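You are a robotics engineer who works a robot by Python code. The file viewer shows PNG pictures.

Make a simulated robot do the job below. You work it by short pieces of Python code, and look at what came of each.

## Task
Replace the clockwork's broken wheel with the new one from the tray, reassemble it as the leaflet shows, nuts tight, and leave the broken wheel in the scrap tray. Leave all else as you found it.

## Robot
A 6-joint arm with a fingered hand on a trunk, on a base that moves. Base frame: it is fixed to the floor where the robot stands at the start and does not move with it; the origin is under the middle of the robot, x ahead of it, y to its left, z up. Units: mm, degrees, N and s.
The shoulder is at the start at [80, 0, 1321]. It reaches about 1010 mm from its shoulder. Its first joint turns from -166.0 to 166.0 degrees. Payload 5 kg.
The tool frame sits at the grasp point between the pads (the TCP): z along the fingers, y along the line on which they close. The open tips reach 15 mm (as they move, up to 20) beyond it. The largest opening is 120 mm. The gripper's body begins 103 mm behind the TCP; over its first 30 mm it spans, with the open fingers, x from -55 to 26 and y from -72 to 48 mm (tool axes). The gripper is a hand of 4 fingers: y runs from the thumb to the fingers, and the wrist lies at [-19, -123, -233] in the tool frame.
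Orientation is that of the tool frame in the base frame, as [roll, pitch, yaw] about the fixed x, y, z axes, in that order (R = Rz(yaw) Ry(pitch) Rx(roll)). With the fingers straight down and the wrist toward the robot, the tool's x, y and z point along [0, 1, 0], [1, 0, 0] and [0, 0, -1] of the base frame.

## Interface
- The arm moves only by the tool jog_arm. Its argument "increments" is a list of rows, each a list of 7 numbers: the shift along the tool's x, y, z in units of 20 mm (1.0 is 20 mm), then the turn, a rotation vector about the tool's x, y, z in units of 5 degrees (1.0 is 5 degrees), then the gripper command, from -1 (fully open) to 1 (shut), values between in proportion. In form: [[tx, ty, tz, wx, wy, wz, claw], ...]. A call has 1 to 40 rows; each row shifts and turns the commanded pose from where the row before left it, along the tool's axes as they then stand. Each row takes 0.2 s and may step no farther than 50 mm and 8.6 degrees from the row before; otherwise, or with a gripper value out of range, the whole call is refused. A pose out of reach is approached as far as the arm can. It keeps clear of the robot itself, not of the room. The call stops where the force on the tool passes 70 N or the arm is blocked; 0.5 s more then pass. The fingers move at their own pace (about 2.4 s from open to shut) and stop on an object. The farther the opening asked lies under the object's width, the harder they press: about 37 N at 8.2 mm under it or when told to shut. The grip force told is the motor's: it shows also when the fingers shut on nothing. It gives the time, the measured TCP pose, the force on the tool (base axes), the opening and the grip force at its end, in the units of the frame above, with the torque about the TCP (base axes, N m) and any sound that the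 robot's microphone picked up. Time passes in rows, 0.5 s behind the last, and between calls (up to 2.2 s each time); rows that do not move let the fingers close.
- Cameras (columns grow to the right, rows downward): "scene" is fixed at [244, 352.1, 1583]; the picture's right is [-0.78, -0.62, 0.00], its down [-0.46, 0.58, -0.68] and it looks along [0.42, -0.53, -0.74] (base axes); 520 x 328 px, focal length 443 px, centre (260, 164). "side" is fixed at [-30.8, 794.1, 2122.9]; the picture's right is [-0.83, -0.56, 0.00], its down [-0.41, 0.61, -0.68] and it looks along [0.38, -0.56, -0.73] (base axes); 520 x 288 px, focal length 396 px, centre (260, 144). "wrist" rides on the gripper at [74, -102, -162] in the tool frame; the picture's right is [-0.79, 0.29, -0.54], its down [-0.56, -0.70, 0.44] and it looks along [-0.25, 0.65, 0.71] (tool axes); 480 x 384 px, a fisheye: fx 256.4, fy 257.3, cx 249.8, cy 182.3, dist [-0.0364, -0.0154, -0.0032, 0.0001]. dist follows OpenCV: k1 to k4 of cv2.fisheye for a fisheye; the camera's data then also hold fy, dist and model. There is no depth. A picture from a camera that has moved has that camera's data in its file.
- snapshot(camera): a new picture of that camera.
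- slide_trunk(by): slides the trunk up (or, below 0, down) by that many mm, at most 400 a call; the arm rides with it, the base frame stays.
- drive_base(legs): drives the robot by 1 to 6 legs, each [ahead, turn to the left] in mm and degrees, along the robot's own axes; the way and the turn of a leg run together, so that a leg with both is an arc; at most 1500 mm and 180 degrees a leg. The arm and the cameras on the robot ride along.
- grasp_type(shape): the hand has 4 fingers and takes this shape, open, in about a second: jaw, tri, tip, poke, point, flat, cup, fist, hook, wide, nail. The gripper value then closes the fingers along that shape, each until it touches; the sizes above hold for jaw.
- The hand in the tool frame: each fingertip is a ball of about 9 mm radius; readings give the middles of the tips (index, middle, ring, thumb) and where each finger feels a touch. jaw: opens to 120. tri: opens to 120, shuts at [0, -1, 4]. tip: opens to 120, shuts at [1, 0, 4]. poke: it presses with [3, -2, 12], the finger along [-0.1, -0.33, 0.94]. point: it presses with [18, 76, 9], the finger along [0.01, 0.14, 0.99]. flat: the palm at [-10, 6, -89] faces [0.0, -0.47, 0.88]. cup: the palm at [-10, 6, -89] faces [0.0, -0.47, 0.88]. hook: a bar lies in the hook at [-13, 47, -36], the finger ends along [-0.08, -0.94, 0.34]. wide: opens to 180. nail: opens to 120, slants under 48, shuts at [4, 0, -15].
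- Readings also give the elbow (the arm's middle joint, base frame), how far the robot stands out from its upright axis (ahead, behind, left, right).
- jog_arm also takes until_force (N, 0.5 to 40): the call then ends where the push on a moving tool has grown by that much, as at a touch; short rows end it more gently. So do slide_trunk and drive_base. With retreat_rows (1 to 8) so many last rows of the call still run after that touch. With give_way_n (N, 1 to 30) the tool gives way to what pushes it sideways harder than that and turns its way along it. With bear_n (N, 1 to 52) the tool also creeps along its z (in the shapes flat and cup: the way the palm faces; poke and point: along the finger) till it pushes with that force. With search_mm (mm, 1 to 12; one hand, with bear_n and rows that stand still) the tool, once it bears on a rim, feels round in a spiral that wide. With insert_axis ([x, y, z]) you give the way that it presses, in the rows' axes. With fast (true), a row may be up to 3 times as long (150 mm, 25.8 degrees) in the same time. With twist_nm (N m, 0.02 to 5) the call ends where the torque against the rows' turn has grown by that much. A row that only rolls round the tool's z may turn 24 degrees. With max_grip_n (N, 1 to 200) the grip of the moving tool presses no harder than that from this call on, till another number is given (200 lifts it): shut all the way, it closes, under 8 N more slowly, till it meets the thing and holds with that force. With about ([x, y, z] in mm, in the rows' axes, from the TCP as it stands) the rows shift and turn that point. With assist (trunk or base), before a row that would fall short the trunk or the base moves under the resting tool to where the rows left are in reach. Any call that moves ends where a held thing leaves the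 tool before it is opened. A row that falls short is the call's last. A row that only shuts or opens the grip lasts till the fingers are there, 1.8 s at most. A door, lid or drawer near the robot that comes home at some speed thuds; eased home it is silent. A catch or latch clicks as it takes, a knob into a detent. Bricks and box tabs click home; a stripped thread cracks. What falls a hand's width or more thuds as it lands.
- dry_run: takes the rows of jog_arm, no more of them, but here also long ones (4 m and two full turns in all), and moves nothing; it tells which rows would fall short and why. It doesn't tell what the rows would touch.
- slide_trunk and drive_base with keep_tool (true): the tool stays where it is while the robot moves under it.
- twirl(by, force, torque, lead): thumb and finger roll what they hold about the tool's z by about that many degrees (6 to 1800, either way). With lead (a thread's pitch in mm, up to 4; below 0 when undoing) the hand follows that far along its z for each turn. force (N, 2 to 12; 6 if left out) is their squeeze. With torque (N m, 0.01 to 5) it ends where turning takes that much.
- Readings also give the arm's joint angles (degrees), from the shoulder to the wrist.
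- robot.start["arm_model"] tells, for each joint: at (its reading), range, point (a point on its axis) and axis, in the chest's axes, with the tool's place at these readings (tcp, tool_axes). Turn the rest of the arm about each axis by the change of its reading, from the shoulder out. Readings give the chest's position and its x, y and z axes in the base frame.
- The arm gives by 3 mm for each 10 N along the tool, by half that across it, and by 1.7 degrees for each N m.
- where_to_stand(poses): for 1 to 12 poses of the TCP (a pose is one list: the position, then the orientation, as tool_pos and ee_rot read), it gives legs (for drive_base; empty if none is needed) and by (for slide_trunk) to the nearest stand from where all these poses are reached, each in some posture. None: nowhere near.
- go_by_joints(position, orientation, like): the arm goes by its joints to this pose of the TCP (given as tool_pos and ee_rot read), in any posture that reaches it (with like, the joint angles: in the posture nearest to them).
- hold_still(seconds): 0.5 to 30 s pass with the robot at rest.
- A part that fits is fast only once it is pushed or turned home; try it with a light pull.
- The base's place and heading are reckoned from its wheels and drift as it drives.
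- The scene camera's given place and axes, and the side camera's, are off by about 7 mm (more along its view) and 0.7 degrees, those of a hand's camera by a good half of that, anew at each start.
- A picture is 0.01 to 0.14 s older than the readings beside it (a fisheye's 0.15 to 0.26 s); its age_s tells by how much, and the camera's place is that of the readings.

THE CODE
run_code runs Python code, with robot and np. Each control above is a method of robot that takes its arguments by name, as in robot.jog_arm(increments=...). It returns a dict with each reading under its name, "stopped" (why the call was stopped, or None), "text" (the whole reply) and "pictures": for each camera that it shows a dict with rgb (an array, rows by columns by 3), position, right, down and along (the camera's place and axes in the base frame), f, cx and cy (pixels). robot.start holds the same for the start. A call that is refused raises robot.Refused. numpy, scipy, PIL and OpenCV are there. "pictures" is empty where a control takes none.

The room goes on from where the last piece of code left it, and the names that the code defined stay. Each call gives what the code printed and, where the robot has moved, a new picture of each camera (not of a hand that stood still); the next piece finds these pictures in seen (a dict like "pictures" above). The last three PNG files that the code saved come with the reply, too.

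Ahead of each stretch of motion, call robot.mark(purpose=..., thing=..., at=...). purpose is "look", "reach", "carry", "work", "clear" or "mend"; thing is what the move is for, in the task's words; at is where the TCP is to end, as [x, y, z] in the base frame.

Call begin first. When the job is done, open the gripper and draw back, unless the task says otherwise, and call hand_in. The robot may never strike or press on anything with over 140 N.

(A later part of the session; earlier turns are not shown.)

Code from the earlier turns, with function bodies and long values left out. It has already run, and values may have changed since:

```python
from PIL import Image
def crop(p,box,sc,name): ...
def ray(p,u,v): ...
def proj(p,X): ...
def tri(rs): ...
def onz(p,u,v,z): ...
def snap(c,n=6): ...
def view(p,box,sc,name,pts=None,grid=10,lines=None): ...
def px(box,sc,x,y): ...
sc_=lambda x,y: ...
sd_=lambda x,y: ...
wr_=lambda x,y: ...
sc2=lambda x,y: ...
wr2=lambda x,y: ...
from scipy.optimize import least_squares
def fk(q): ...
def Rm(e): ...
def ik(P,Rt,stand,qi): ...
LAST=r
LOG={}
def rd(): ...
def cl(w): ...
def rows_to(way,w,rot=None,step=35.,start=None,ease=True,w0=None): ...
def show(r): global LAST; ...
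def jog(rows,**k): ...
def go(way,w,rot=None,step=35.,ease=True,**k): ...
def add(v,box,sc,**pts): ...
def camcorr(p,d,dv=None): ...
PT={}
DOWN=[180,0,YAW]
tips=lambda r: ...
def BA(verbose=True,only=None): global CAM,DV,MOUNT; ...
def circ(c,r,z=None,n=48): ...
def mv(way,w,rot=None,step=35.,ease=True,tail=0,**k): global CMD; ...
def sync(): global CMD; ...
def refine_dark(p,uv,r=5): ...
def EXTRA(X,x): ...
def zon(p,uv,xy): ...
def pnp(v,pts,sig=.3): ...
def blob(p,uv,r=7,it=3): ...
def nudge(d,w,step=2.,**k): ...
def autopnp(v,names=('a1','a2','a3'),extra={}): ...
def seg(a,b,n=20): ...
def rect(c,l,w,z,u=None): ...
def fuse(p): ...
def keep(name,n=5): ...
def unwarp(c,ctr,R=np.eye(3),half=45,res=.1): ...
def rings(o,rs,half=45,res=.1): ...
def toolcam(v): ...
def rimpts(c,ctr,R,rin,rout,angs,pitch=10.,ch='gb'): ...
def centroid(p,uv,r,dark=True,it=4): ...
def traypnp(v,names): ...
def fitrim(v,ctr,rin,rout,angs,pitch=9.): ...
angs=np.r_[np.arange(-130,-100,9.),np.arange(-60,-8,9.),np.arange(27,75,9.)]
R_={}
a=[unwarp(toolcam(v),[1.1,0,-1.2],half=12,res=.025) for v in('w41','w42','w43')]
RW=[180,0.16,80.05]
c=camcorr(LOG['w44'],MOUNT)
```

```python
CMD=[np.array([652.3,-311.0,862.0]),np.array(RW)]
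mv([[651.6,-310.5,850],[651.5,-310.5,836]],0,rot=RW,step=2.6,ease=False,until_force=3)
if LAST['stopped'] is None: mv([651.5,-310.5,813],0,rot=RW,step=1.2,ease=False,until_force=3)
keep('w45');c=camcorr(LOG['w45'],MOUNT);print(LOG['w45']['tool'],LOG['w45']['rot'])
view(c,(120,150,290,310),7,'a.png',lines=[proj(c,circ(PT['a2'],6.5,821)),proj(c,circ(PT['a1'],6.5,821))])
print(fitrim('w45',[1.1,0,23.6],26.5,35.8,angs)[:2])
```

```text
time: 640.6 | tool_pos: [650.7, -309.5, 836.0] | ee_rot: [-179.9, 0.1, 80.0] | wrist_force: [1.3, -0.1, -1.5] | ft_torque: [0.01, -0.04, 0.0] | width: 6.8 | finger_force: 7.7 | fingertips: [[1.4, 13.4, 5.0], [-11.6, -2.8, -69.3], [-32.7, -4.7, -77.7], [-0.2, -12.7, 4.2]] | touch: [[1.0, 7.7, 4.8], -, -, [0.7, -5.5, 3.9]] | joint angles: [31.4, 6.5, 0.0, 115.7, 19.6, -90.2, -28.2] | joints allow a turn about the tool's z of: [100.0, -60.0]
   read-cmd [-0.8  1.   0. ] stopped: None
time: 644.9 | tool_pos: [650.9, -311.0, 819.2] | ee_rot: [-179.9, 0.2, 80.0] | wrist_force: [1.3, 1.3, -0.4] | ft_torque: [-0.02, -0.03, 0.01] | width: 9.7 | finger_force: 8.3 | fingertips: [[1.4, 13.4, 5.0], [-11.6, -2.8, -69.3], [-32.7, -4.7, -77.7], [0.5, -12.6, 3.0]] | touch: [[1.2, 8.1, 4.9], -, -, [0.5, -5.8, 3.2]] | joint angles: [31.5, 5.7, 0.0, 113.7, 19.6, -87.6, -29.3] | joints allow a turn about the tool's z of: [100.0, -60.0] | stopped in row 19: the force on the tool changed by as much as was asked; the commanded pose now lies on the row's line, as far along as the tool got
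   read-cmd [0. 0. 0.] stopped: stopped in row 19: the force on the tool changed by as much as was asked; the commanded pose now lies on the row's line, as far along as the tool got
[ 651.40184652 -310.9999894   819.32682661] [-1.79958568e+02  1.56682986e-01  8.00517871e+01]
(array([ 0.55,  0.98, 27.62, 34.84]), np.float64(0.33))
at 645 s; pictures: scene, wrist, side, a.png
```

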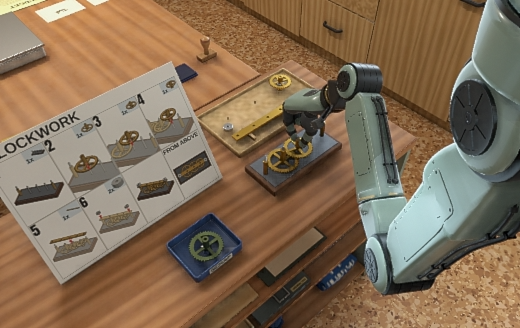

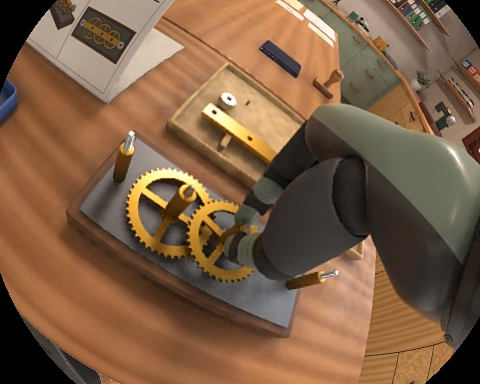

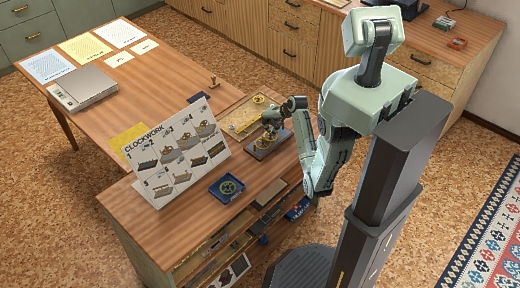

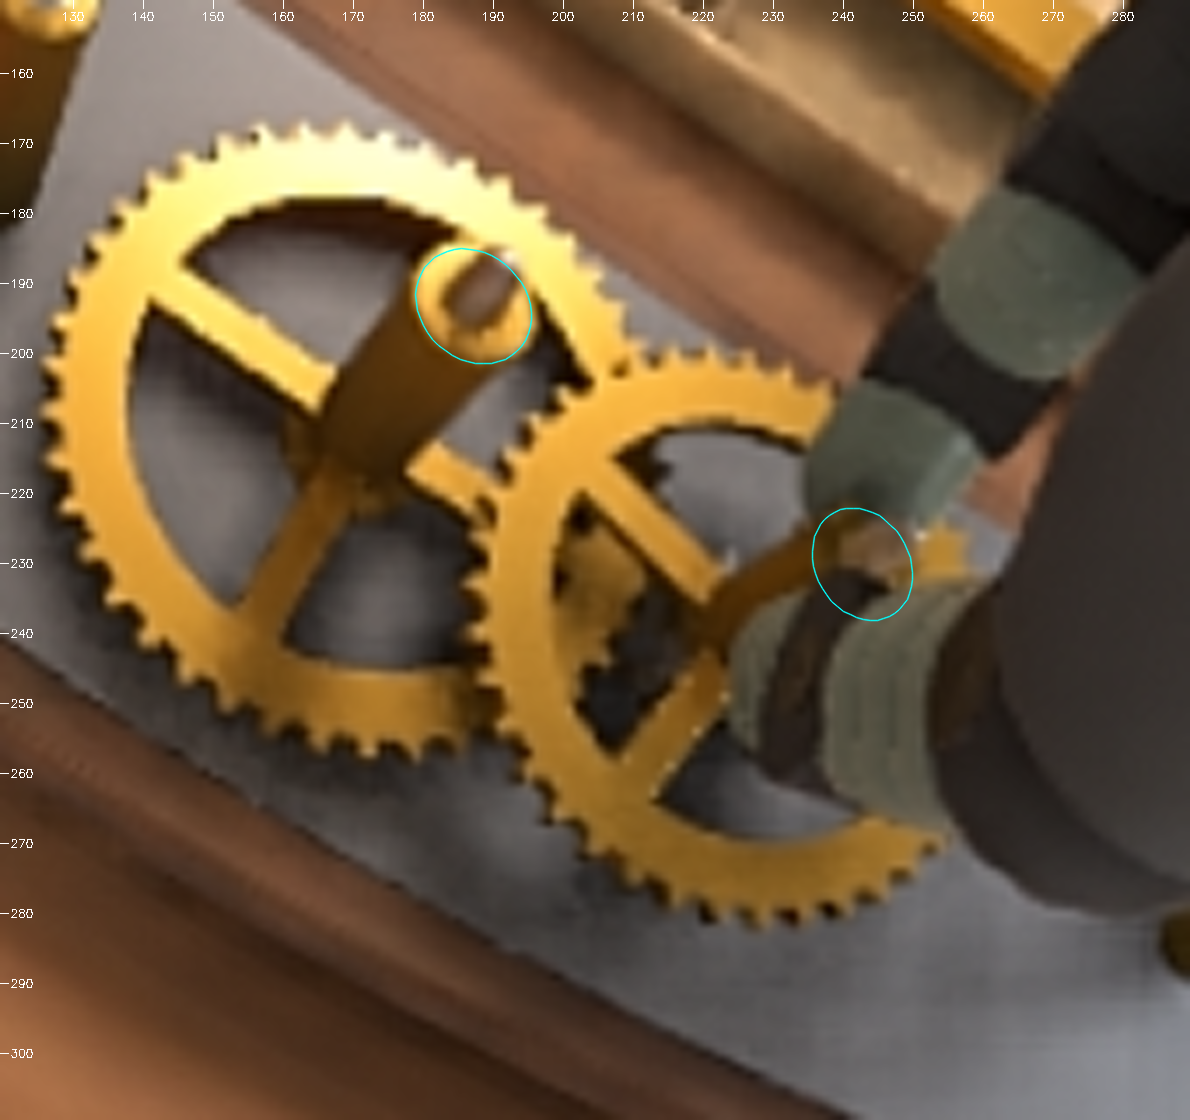

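```python
robot.mark(purpose="clear",thing="new wheel",at=[651.8,-310.5,850])
jog([[0,0,0,0,0,0,cl(25)]])
keep('w46');c=camcorr(LOG['w46'],MOUNT)
view(c,(120,150,290,310),7,'a.png',lines=[proj(c,circ(PT['a2'],6.5,821)),proj(c,circ(PT['a1'],6.5,821)),proj(c,circ(PT['a2'],36.8,796))])
CMD=[np.array([651.4,-310.9,819.2]),np.array(RW)]
robot.mark(purpose="reach",thing="top wheel",at=[851,-505.8,801])
mv([[651.6,-310.7,846],[672,-328,864],[760,-418,858],[835,-492,838],[851,-505.8,828],[851,-505.8,818]],25,step=30,tail=1)
keep('w47');c=traypnp('w47',['nutRt','bh2','bh3','bhR']);print(LOG['w47']['rot'])
view(c,(180,195,280,295),10,'b.png',lines=[proj(c,circ(PT['w3t'],6.5,802.5))],pts=proj(c,tips(LAST)[[0,3]]))
uv=centroid(c,proj(c,PT['w3t'])[0],5.3);print(uv,onz(c,*uv,802.5))
```

```text
time: 646.4 | tool_pos: [649.8, -311.4, 819.2] | ee_rot: [-179.9, 0.2, 80.0] | wrist_force: [-0.4, -0.5, -0.5] | mean force: [0.53, 0.74, 0.02] | ft_torque: [0.0, -0.03, 0.01] | width: 25.0 | finger_force: 0.1 | fingertips: [[1.0, 21.9, 4.0], [-10.9, -3.9, -57.9], [-32.5, -7.6, -65.9], [-0.4, -21.7, 4.9]] | joint angles: [31.6, 5.6, 0.0, 113.7, 19.7, -87.6, -29.4] | joints allow a turn about the tool's z of: [100.0, -60.0]
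time: 649.5 | tool_pos: [850.1, -503.7, 817.9] | ee_rot: [-179.9, 0.1, 80.1] | wrist_force: [0.0, -0.6, 1.1] | ft_torque: [-0.01, 0.01, -0.04] | width: 25.0 | finger_force: 0.1 | fingertips: [[1.0, 21.9, 4.0], [-12.1, -4.7, -55.1], [-32.5, -7.6, -65.9], [-0.4, -21.7, 4.9]] | joint angles: [31.5, 48.5, 0.0, 43.1, 22.4, -61.7, -39.5] | joints allow a turn about the tool's z of: [90.0, -10.0]
   read-cmd [-0.9  2.1 -0.1] stopped: None
pnp w47 dv [ 0.11  0.4   0.2   0.05  0.01 -0.02] true [ 850.1 -503.   818.1] res [[-0.1, -0.1], [-0.1, -0.1], [-0.1, -0.0], [0.2, 0.1]]
[-1.79865574e+02  6.56775653e-02  8.00469892e+01]
[234.96044301 238.07667009] [ 851.01928825 -504.37662669  802.5       ]
at 650 s; pictures: scene, wrist, side, a.png, b.png
```

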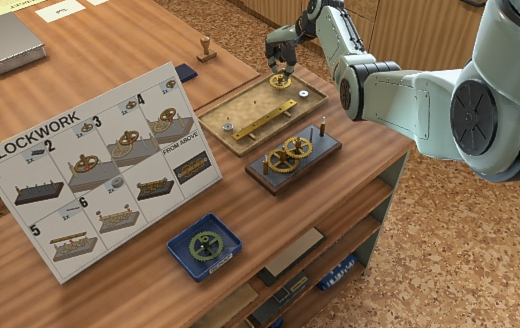

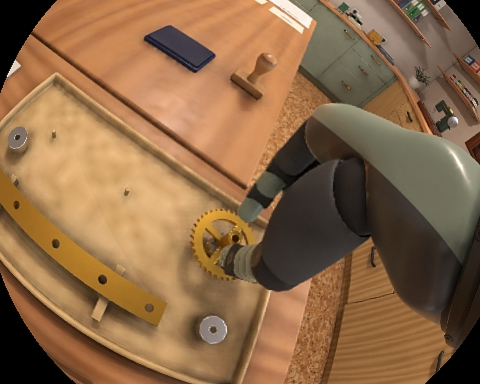

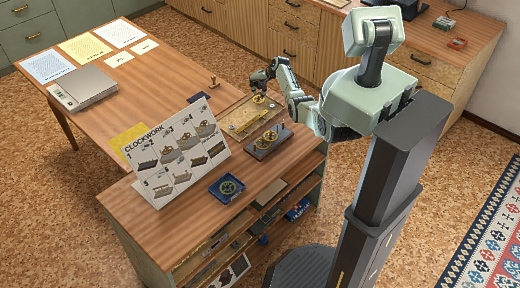

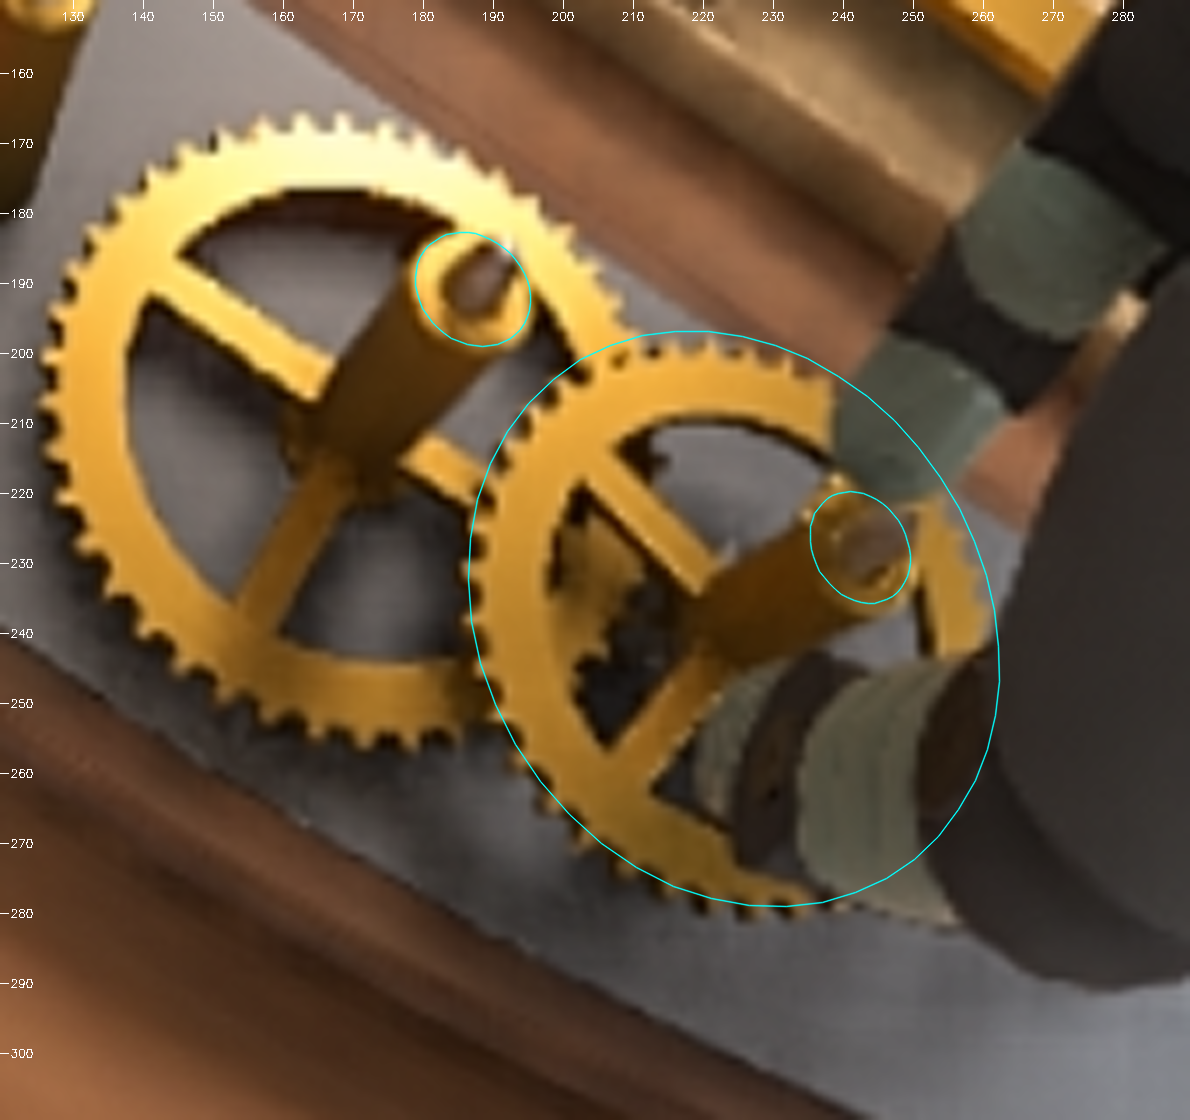

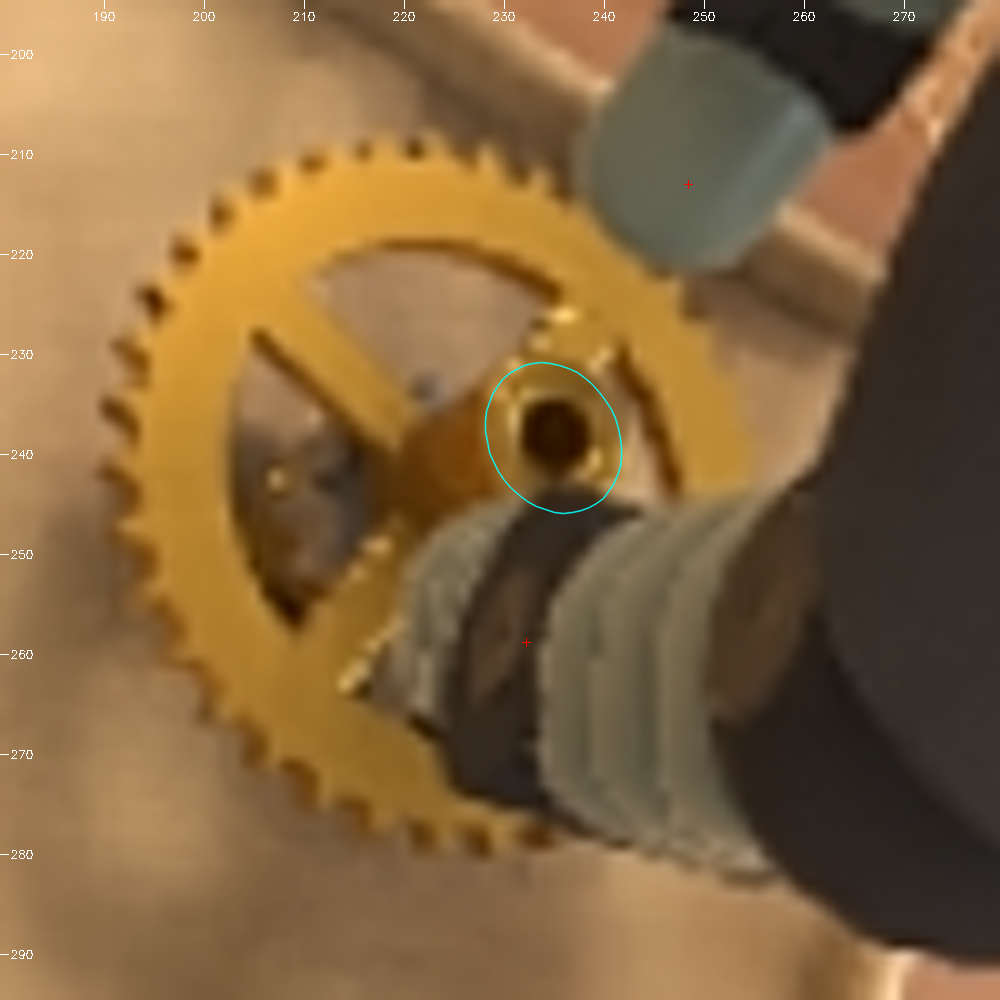

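```python
CMD=[np.array([850.3,-503.5,818.0]),np.array([180.1,0.05,80.05])]
mv([[850.3,-505.4,812],[850.3,-505.4,801.3]],23,step=3,ease=False,tail=1,until_force=3)
keep('w48');c=traypnp('w48',['nutRt','bh2','bh3','bhR']);print(LOG['w48']['rot'])
view(c,(180,190,280,290),10,'b.png',lines=[proj(c,circ(PT['w3t'],6.5,802.5))],pts=proj(c,tips(LAST)[[0,3]]))
uv=centroid(c,proj(c,PT['w3t'])[0],5.3);print(uv,onz(c,*uv,802.5),onz(toolcam('w48'),*uv,c['true'][2]-802.5))
```

```text
time: 651.3 | tool_pos: [848.5, -505.3, 801.8] | ee_rot: [179.7, -0.4, 80.0] | wrist_force: [-0.6, 0.3, 0.1] | ft_torque: [-0.03, -0.01, 0.0] | width: 23.6 | finger_force: 0.1 | fingertips: [[0.6, 21.4, 5.0], [-12.1, -4.7, -55.1], [-32.5, -7.6, -65.9], [0.2, -20.9, 4.0]] | joint angles: [31.9, 49.4, 0.0, 38.5, 24.0, -58.3, -41.7] | joints allow a turn about the tool's z of: [80.0, -10.0]
   read-cmd [-1.8  0.1  0.5] stopped: None
pnp w48 dv [ 1.44 -0.66  0.5   0.    0.01  0.04] true [ 850.3 -506.7  802.3] res [[0.1, -0.1], [-0.1, -0.0], [-0.1, -0.0], [0.3, -0.0]]
[179.7228773   -0.34511038  79.99786563]
[241.21109647 231.33394377] [ 850.88898488 -504.56292723  802.5       ] [ 2.20612728  0.22243286 -0.17293975]
at 651 s; pictures: scene, wrist, side, b.png
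```

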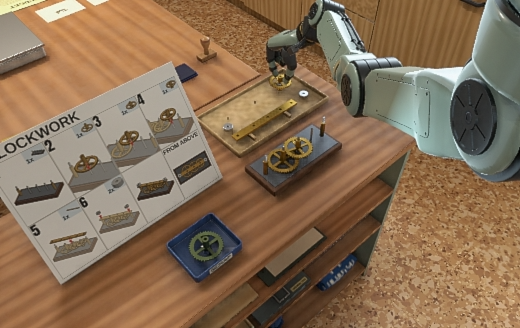

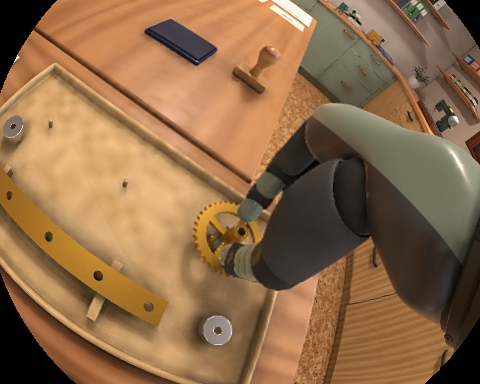

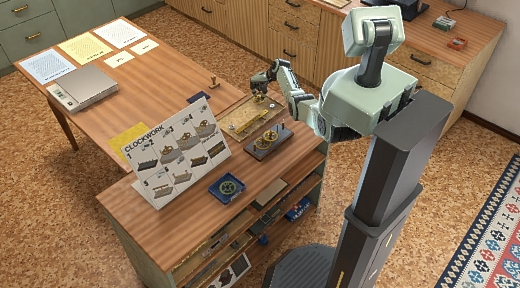

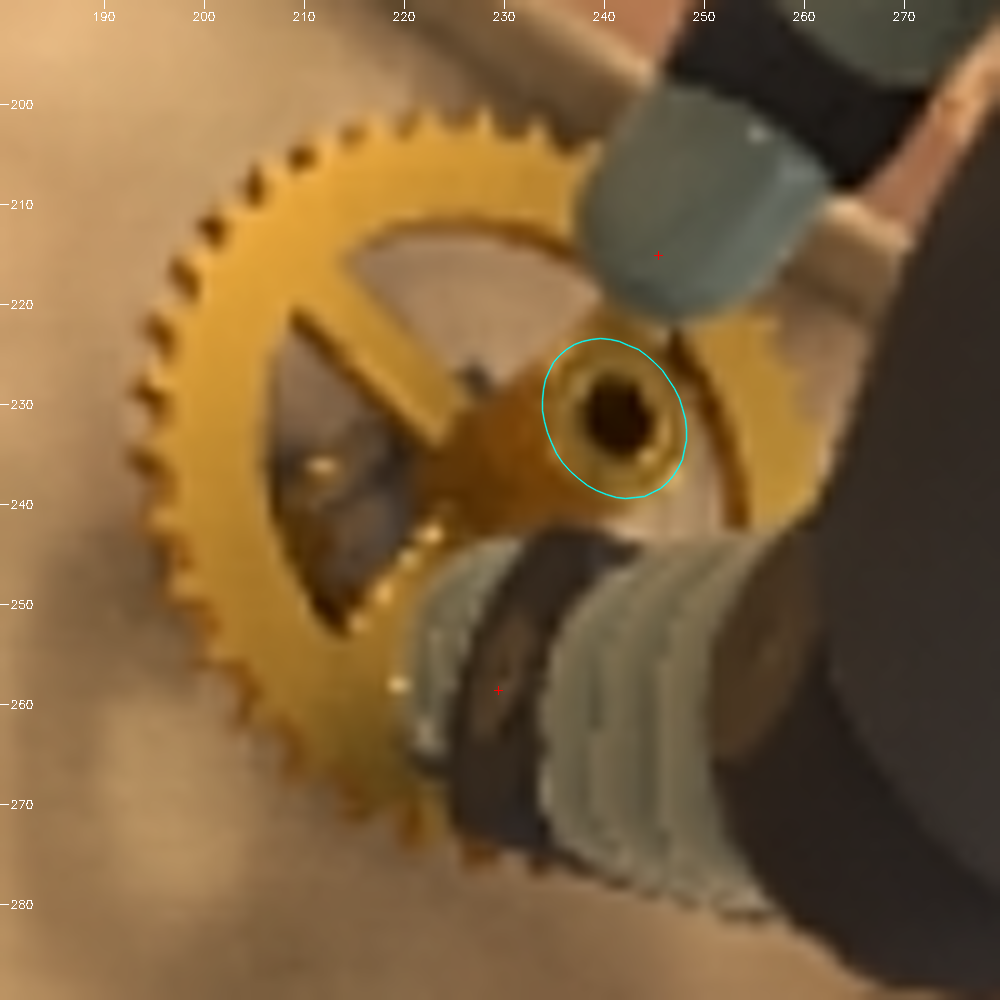

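```python
CMD=[np.array([850.2,-506.5,802.1]),np.array([179.8,-0.25,80.0])]
robot.mark(purpose="work",thing="top wheel",at=[850.3,-505.6,801.5])
rows=rows_to([[850.3,-505.6,801.5]],20,DOWN,step=2,start=CMD,ease=False)+[[0,0,0,0,0,0,1]]*2
jog(rows,max_grip_n=8);CMD=[np.array([850.3,-505.6,801.5]),np.array(DOWN,float)]
keep('w49')
if LAST['finger_force']>5 and abs(LAST['fingertips'][0][1]-LAST['fingertips'][3][1])>23:
    robot.mark(purpose="carry",thing="top wheel",at=[644.4,-356.6,820])
    mv([850.3,-505.6,820],0,step=4,ease=False,until_force=5)
    mv([[842,-498,842],[765,-435,880],[685,-375,894],[648,-358,893],[644.2,-357,884]],0,step=25,tail=1)
    keep('w50');c=camcorr(LOG['w50'],MOUNT);print(LOG['w50']['tool'],LOG['w50']['rot'])
    view(c,(30,120,310,345),4,'c.png',pts=proj(c,[np.r_[PT[k][:2],821] for k in('a1','a2','a3')]+[PT[k] for k in('plNL','plNR','plFL','nutL','nutR')]))
    angs3=np.r_[np.arange(-120,-100,10.),np.arange(-60,-8,10.),np.arange(35,75,10.)]
    for v in('w48','w49','w50'): print(v,fitrim(v,[1.1,0,15.5],23,32,angs3,10)[:2])
    a=[unwarp(toolcam(v),[1.1,0,-.5],half=12,res=.025) for v in('w48','w49','w50')]
    Image.fromarray(np.concatenate([rings(x,[2.9,6.5],12,.025)[200:760,200:760] for x in a],1)).save('a.png')
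    a=[unwarp(toolcam(v),[1.1,0,15.5]) for v in('w48','w50')]
    Image.fromarray(np.concatenate([rings(x,[23,33])[50:850,50:850] for x in a],1)).save('b.png')
```

```text
time: 653.2 | tool_pos: [850.8, -504.9, 801.5] | ee_rot: [-180.0, 0.1, 80.2] | wrist_force: [0.2, 0.2, -0.4] | mean force: [0.15, -0.27, -0.16] | ft_torque: [0.02, -0.02, 0.01] | width: 9.2 | finger_force: 7.9 | fingertips: [[2.8, 12.4, 4.1], [-12.6, -3.4, -63.4], [-33.0, -7.9, -71.9], [-0.3, -15.1, 2.9]] | touch: [[2.1, 5.5, 5.5], -, -, [0.3, -7.6, 4.2]] | joint angles: [31.6, 49.5, 0.0, 38.3, 23.3, -58.1, -41.4] | joints allow a turn about the tool's z of: [80.0, -10.0]
time: 654.5 | tool_pos: [851.4, -505.3, 818.3] | ee_rot: [-180.0, 0.1, 80.2] | wrist_force: [0.5, -0.6, -0.8] | ft_torque: [-0.04, -0.02, 0.03] | width: 8.8 | finger_force: 8.1 | fingertips: [[2.6, 13.2, 4.8], [-10.1, -2.3, -69.1], [-32.6, -4.5, -77.9], [-0.3, -15.1, 2.9]] | touch: [[2.2, 6.3, 4.7], -, -, [1.1, -7.1, 3.3]] | joint angles: [31.7, 48.9, 0.0, 42.5, 22.6, -61.5, -39.8] | joints allow a turn about the tool's z of: [90.0, -10.0]
   read-cmd [ 1.1  0.3 -1.7] stopped: None
time: 657.7 | tool_pos: [644.3, -357.3, 882.5] | ee_rot: [179.9, 0.1, 80.2] | wrist_force: [0.1, -0.1, -1.8] | ft_torque: [-0.02, -0.02, 0.03] | width: 9.3 | finger_force: 7.6 | fingertips: [[2.6, 13.2, 4.8], [-11.5, -0.9, -70.7], [-32.6, -4.5, -77.9], [1.3, -14.0, 3.0]] | touch: [[1.5, 6.2, 5.1], -, -, [2.7, -7.2, 3.6]] | joint angles: [36.7, 13.5, 0.0, 115.1, 22.5, -97.7, -30.0] | joints allow a turn about the tool's z of: [100.0, -40.0]
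   read-cmd [ 0.1 -0.3 -1.5] stopped: None
[ 644.67925996 -357.15742862  882.85960112] [1.79979881e+02 6.82659780e-02 8.01301125e+01]
w48 (array([ 2.13, -0.08, 22.55, 30.58]), np.float64(0.55))
w49 (array([-4.000e-01,  2.000e-02,  2.353e+01,  3.152e+01]), np.float64(0.36))
w50 (array([ 0.09, -0.21, 23.56, 31.09]), np.float64(0.45))
at 658 s; pictures: scene, wrist, side, c.png, a.png, b.png
```

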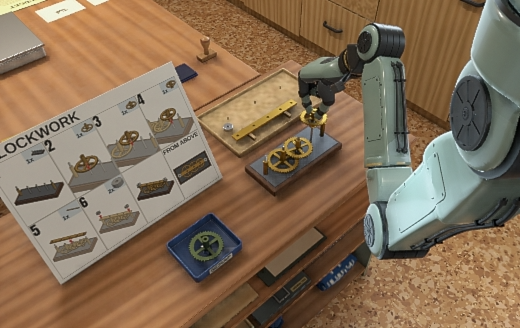

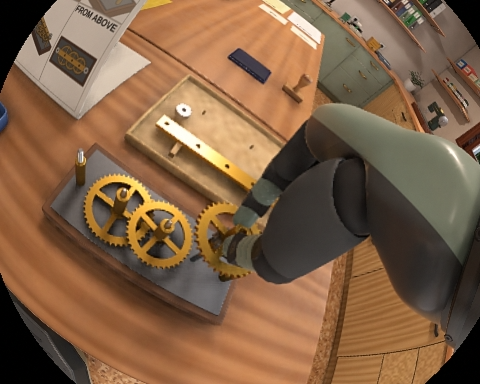

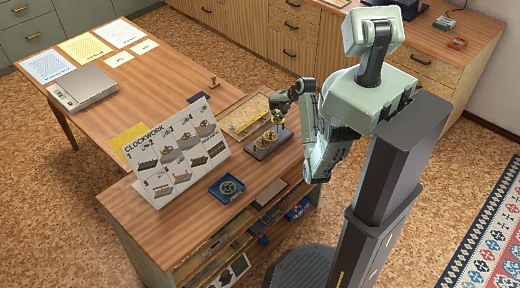

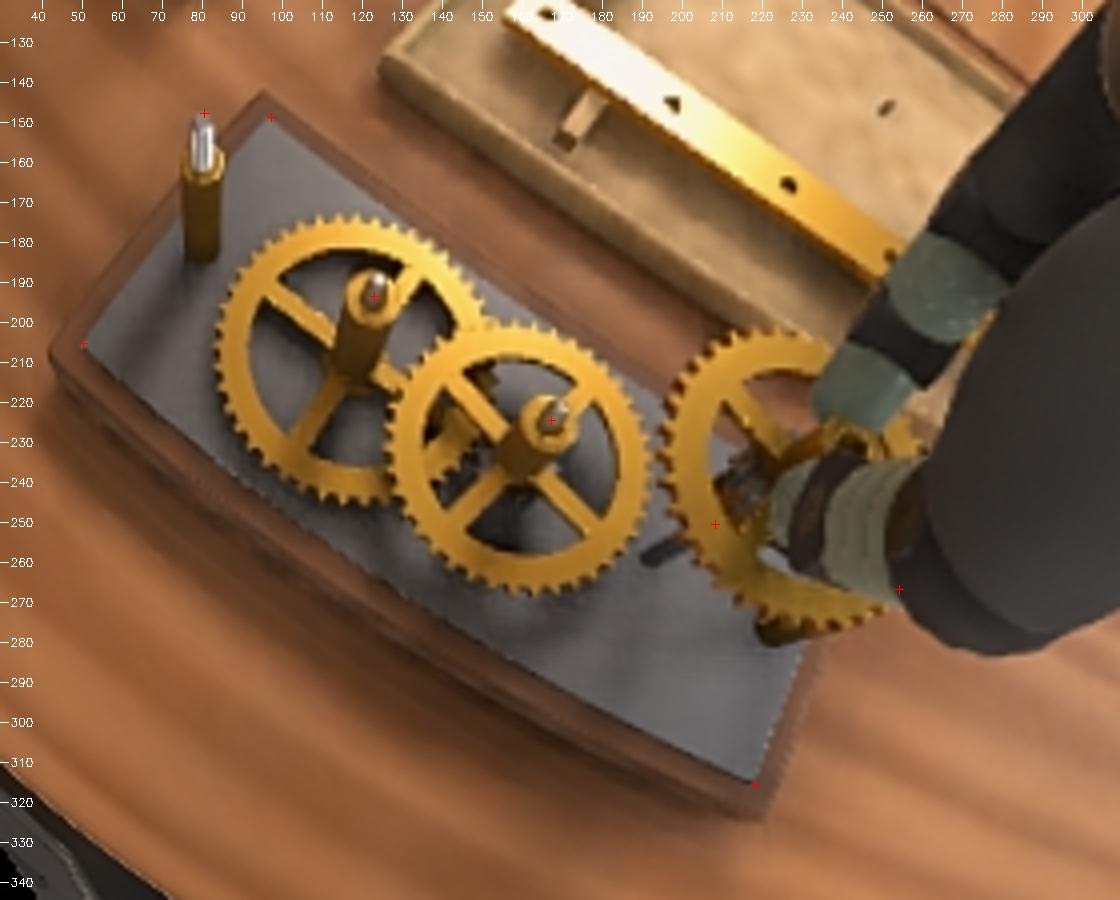

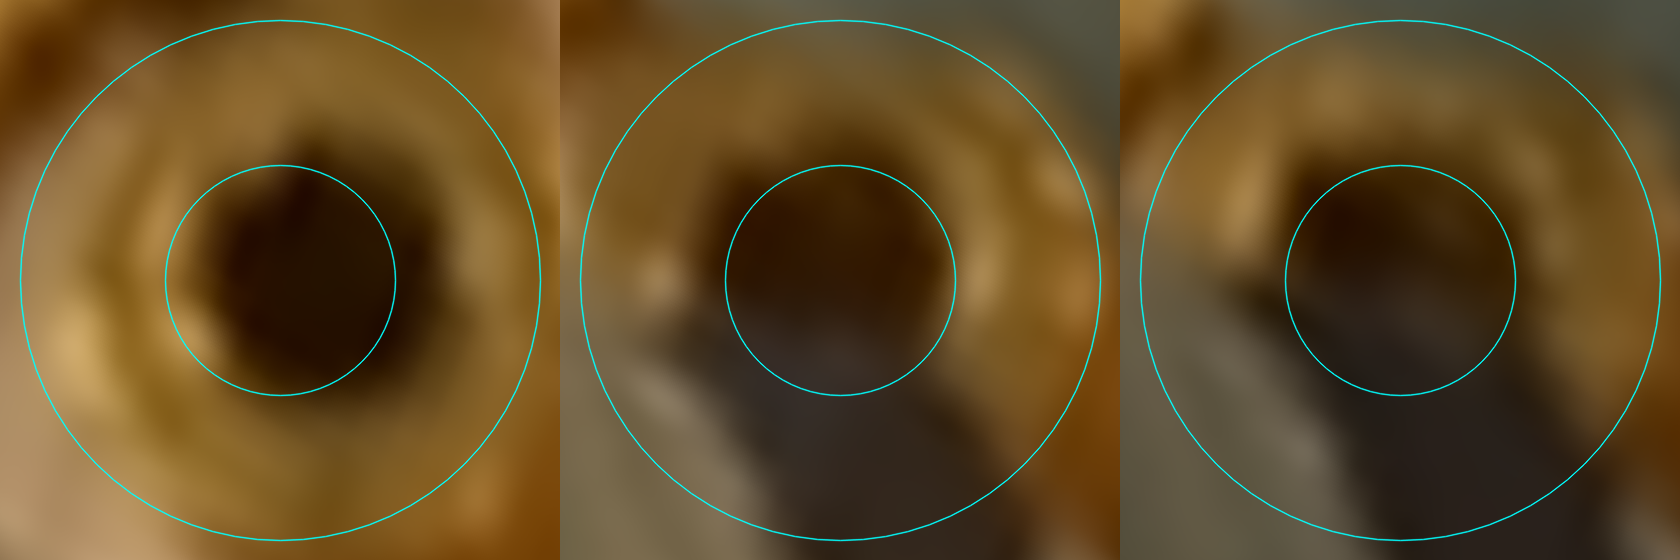

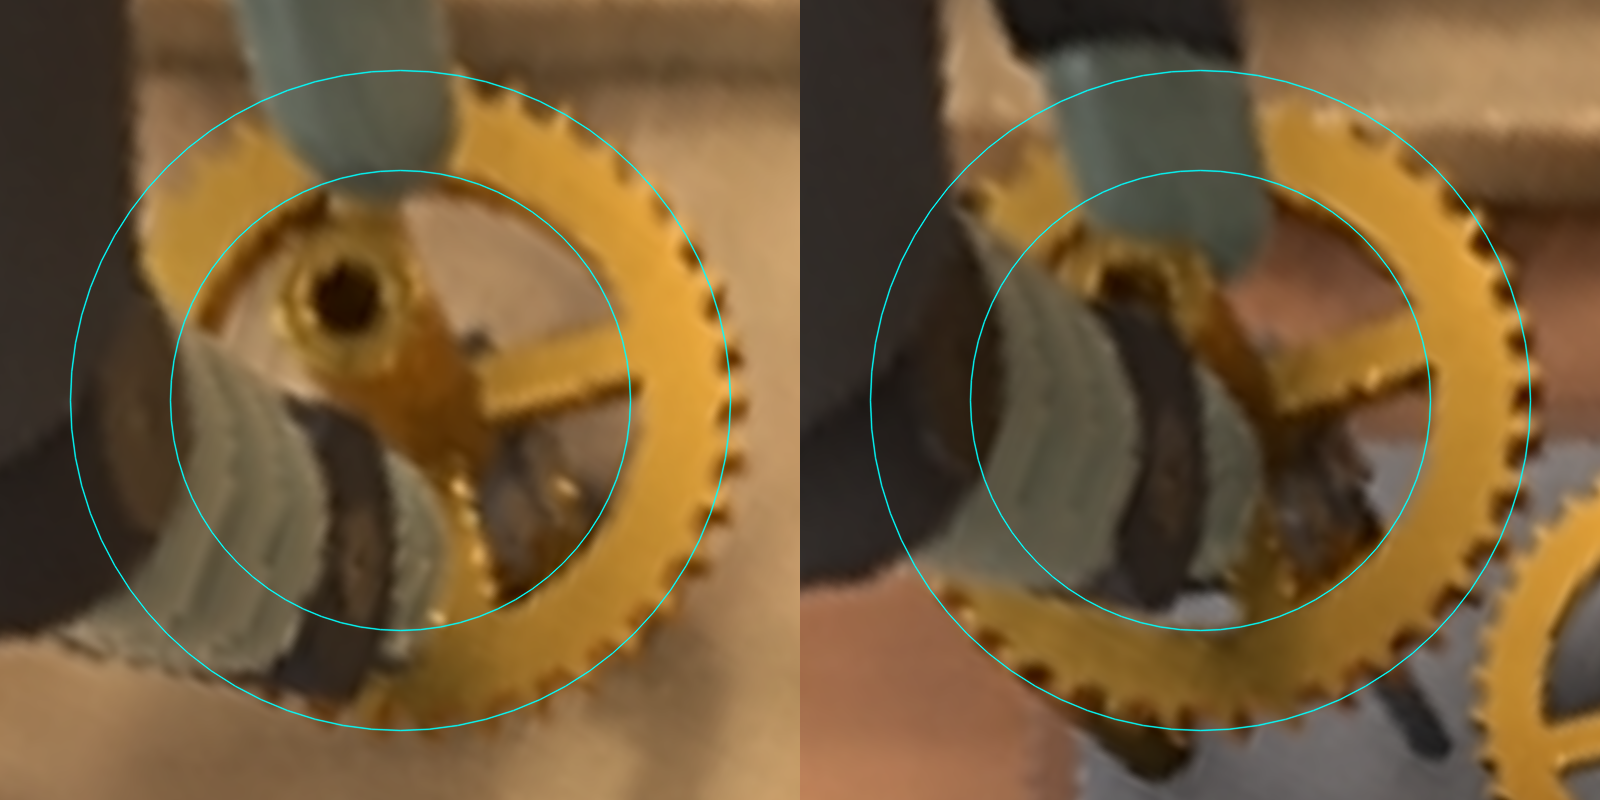

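```python
CMD=[np.array([644.6,-357.1,883.2]),np.array([180,0.05,80.1])]
RW=[180,0.05,80.1]
mv([644.7,-357.3,866],0,rot=RW,step=1.3,ease=False,until_force=2.5)
if LAST['stopped'] is None: mv([644.5,-356.9,842],0,rot=RW,step=2.6,ease=False,until_force=3)
if LAST['stopped'] is None: mv([644.5,-356.9,814],0,rot=RW,step=1.3,ease=False,until_force=3)
keep('w51');c=camcorr(LOG['w51'],MOUNT);print(LOG['w51']['tool'],LOG['w51']['rot'])
view(c,(120,140,290,300),7,'a.png',lines=[proj(c,circ(PT[k],6.5,821)) for k in('a1','a2','a3')]+[proj(c,circ(PT['a3'],33,805))])
```

```text
time: 660.8 | tool_pos: [644.5, -357.9, 866.6] | ee_rot: [-180.0, 0.1, 80.2] | wrist_force: [0.5, -0.8, -0.6] | ft_torque: [0.03, 0.0, -0.01] | width: 9.3 | finger_force: 7.7 | fingertips: [[2.6, 13.2, 4.8], [-11.5, -0.9, -70.7], [-32.6, -4.5, -77.9], [1.3, -14.0, 3.0]] | touch: [[2.4, 6.1, 4.8], -, -, [2.6, -7.2, 2.9]] | joint angles: [36.6, 12.4, 0.0, 113.5, 22.4, -95.2, -31.0] | joints allow a turn about the tool's z of: [100.0, -50.0]
   read-cmd [-0.2 -0.6  0.6] stopped: None
time: 663.1 | tool_pos: [644.7, -356.3, 842.8] | ee_rot: [-180.0, 0.1, 80.2] | wrist_force: [-0.4, 0.2, -0.7] | ft_torque: [0.02, 0.0, -0.01] | width: 9.4 | finger_force: 8.0 | fingertips: [[2.6, 13.2, 4.8], [-11.5, -0.9, -70.7], [-32.6, -4.5, -77.9], [1.3, -14.0, 3.0]] | touch: [[1.6, 5.4, 4.9], -, -, [2.2, -6.7, 2.9]] | joint angles: [36.6, 10.9, 0.0, 111.0, 22.3, -91.5, -32.5] | joints allow a turn about the tool's z of: [110.0, -60.0]
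   read-cmd [0.2 0.6 0.8] stopped: None
time: 667.6 | tool_pos: [645.0, -356.5, 820.4] | ee_rot: [-180.0, 0.1, 80.2] | wrist_force: [0.0, -0.4, 1.3] | ft_torque: [0.0, -0.01, -0.04] | width: 12.5 | finger_force: 8.2 | fingertips: [[2.2, 12.0, 4.2], [-11.5, -0.9, -70.7], [-32.6, -4.5, -77.9], [0.9, -15.3, 3.5]] | touch: [[2.2, 6.7, 4.3], -, -, [0.5, -7.2, 2.6]] | joint angles: [36.6, 9.6, 0.0, 108.7, 22.2, -88.2, -33.8] | joints allow a turn about the tool's z of: [110.0, -60.0] | stopped in row 20: the force on the tool changed by as much as was asked; the commanded pose now lies on the row's line, as far along as the tool got
   read-cmd [0. 0. 0.] stopped: stopped in row 20: the force on the tool changed by as much as was asked; the commanded pose now lies on the row's line, as far along as the tool got
[ 644.62233813 -357.27284492  820.01794943] [1.79998845e+02 7.12581505e-02 8.01352913e+01]
at 668 s; pictures: scene, wrist, side, a.png
```

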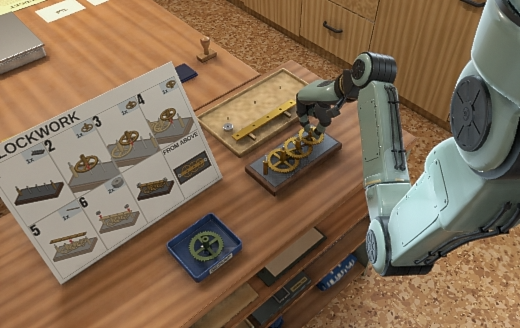

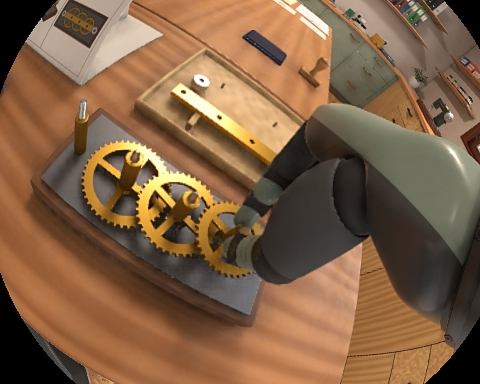

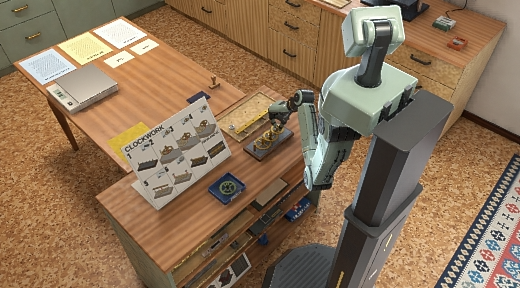

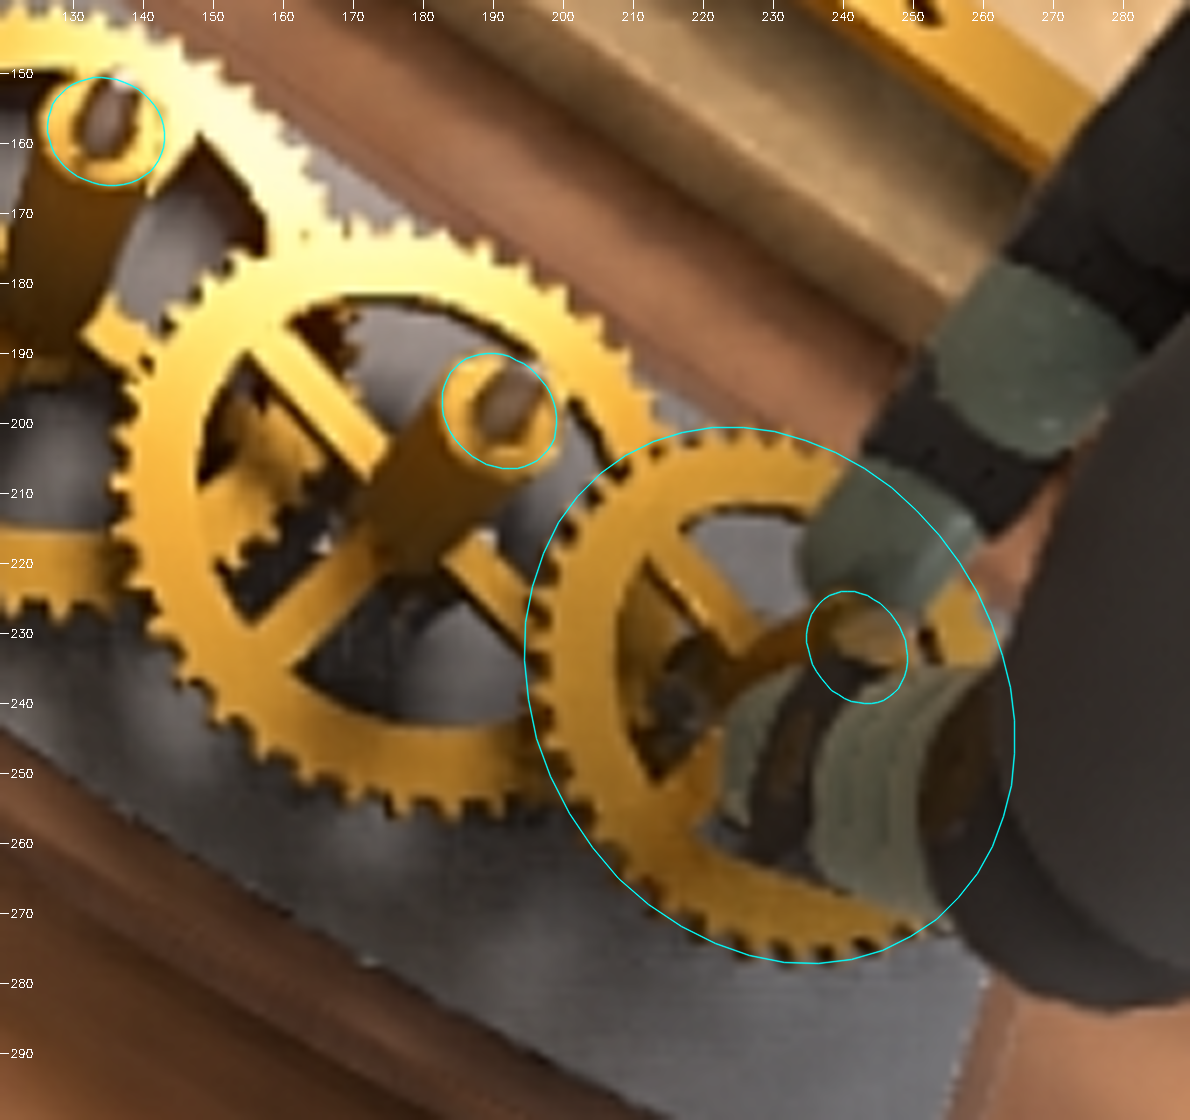

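```python
robot.mark(purpose="clear",thing="top wheel",at=[644.6,-357,848])
jog([[0,0,0,0,0,0,cl(25)]])
keep('w52');c=camcorr(LOG['w52'],MOUNT)
view(c,(120,140,290,300),7,'a.png',lines=[proj(c,circ(PT[k],6.5,821)) for k in('a1','a2','a3')]+[proj(c,circ(PT['a3'],33,805))])
CMD=[np.array([644.7,-357.0,819.8]),np.array(RW)]
robot.mark(purpose="reach",thing="clockwork's bridge",at=[793.3,-361.2,774.5])
RB2=[180,0,80.41]
mv([[644.7,-357,846],[668,-357.5,860],[730,-359,846],[782,-361,815],[793.3,-361.2,802],[793.3,-361.2,790]],32,rot=RB2,step=25,tail=1)
keep('w53');c=traypnp('w53',['nutLt','nutRt','bhL','bh1','bhR']);print(LOG['w53']['rot'])
view(c,(100,100,380,330),4,'b.png',pts=proj(c,tips(LAST)[[0,3]]))
```

```text
time: 669.1 | tool_pos: [645.1, -356.7, 820.1] | ee_rot: [-180.0, 0.1, 80.2] | wrist_force: [0.4, -0.6, 0.6] | mean force: [-0.07, 0.09, 0.17] | ft_torque: [0.0, -0.02, 0.03] | width: 27.4 | finger_force: 0.1 | fingertips: [[1.1, 20.6, 4.2], [-10.7, -5.6, -59.4], [-33.2, -7.6, -65.9], [0.5, -22.2, 4.0]] | joint angles: [36.6, 9.6, 0.0, 108.7, 22.2, -88.1, -33.8] | joints allow a turn about the tool's z of: [110.0, -60.0]
time: 671.7 | tool_pos: [793.9, -358.7, 790.1] | ee_rot: [-179.9, 0.0, 80.2] | wrist_force: [-0.1, -0.7, 0.3] | ft_torque: [-0.04, -0.01, 0.01] | width: 33.5 | finger_force: 0.1 | fingertips: [[1.3, 25.3, 4.8], [-11.3, -4.4, -56.0], [-33.2, -7.6, -65.9], [0.0, -25.9, 2.4]] | joint angles: [24.6, 23.5, 0.0, 83.1, 16.6, -73.6, -27.2] | joints allow a turn about the tool's z of: [130.0, -80.0]
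   read-cmd [0.6 2.5 0.1] stopped: None
pnp w53 dv [ 0.53 -1.19  0.99 -0.02  0.05 -0.18] true [ 794.1 -360.7  791.2] res [[-0.4, 0.3], [0.1, -0.0], [0.6, -1.0], [0.0, 0.1], [0.1, 0.2]]
[-1.79940526e+02 -7.64247893e-03  8.01201374e+01]
at 672 s; pictures: scene, wrist, side, a.png, b.png
```

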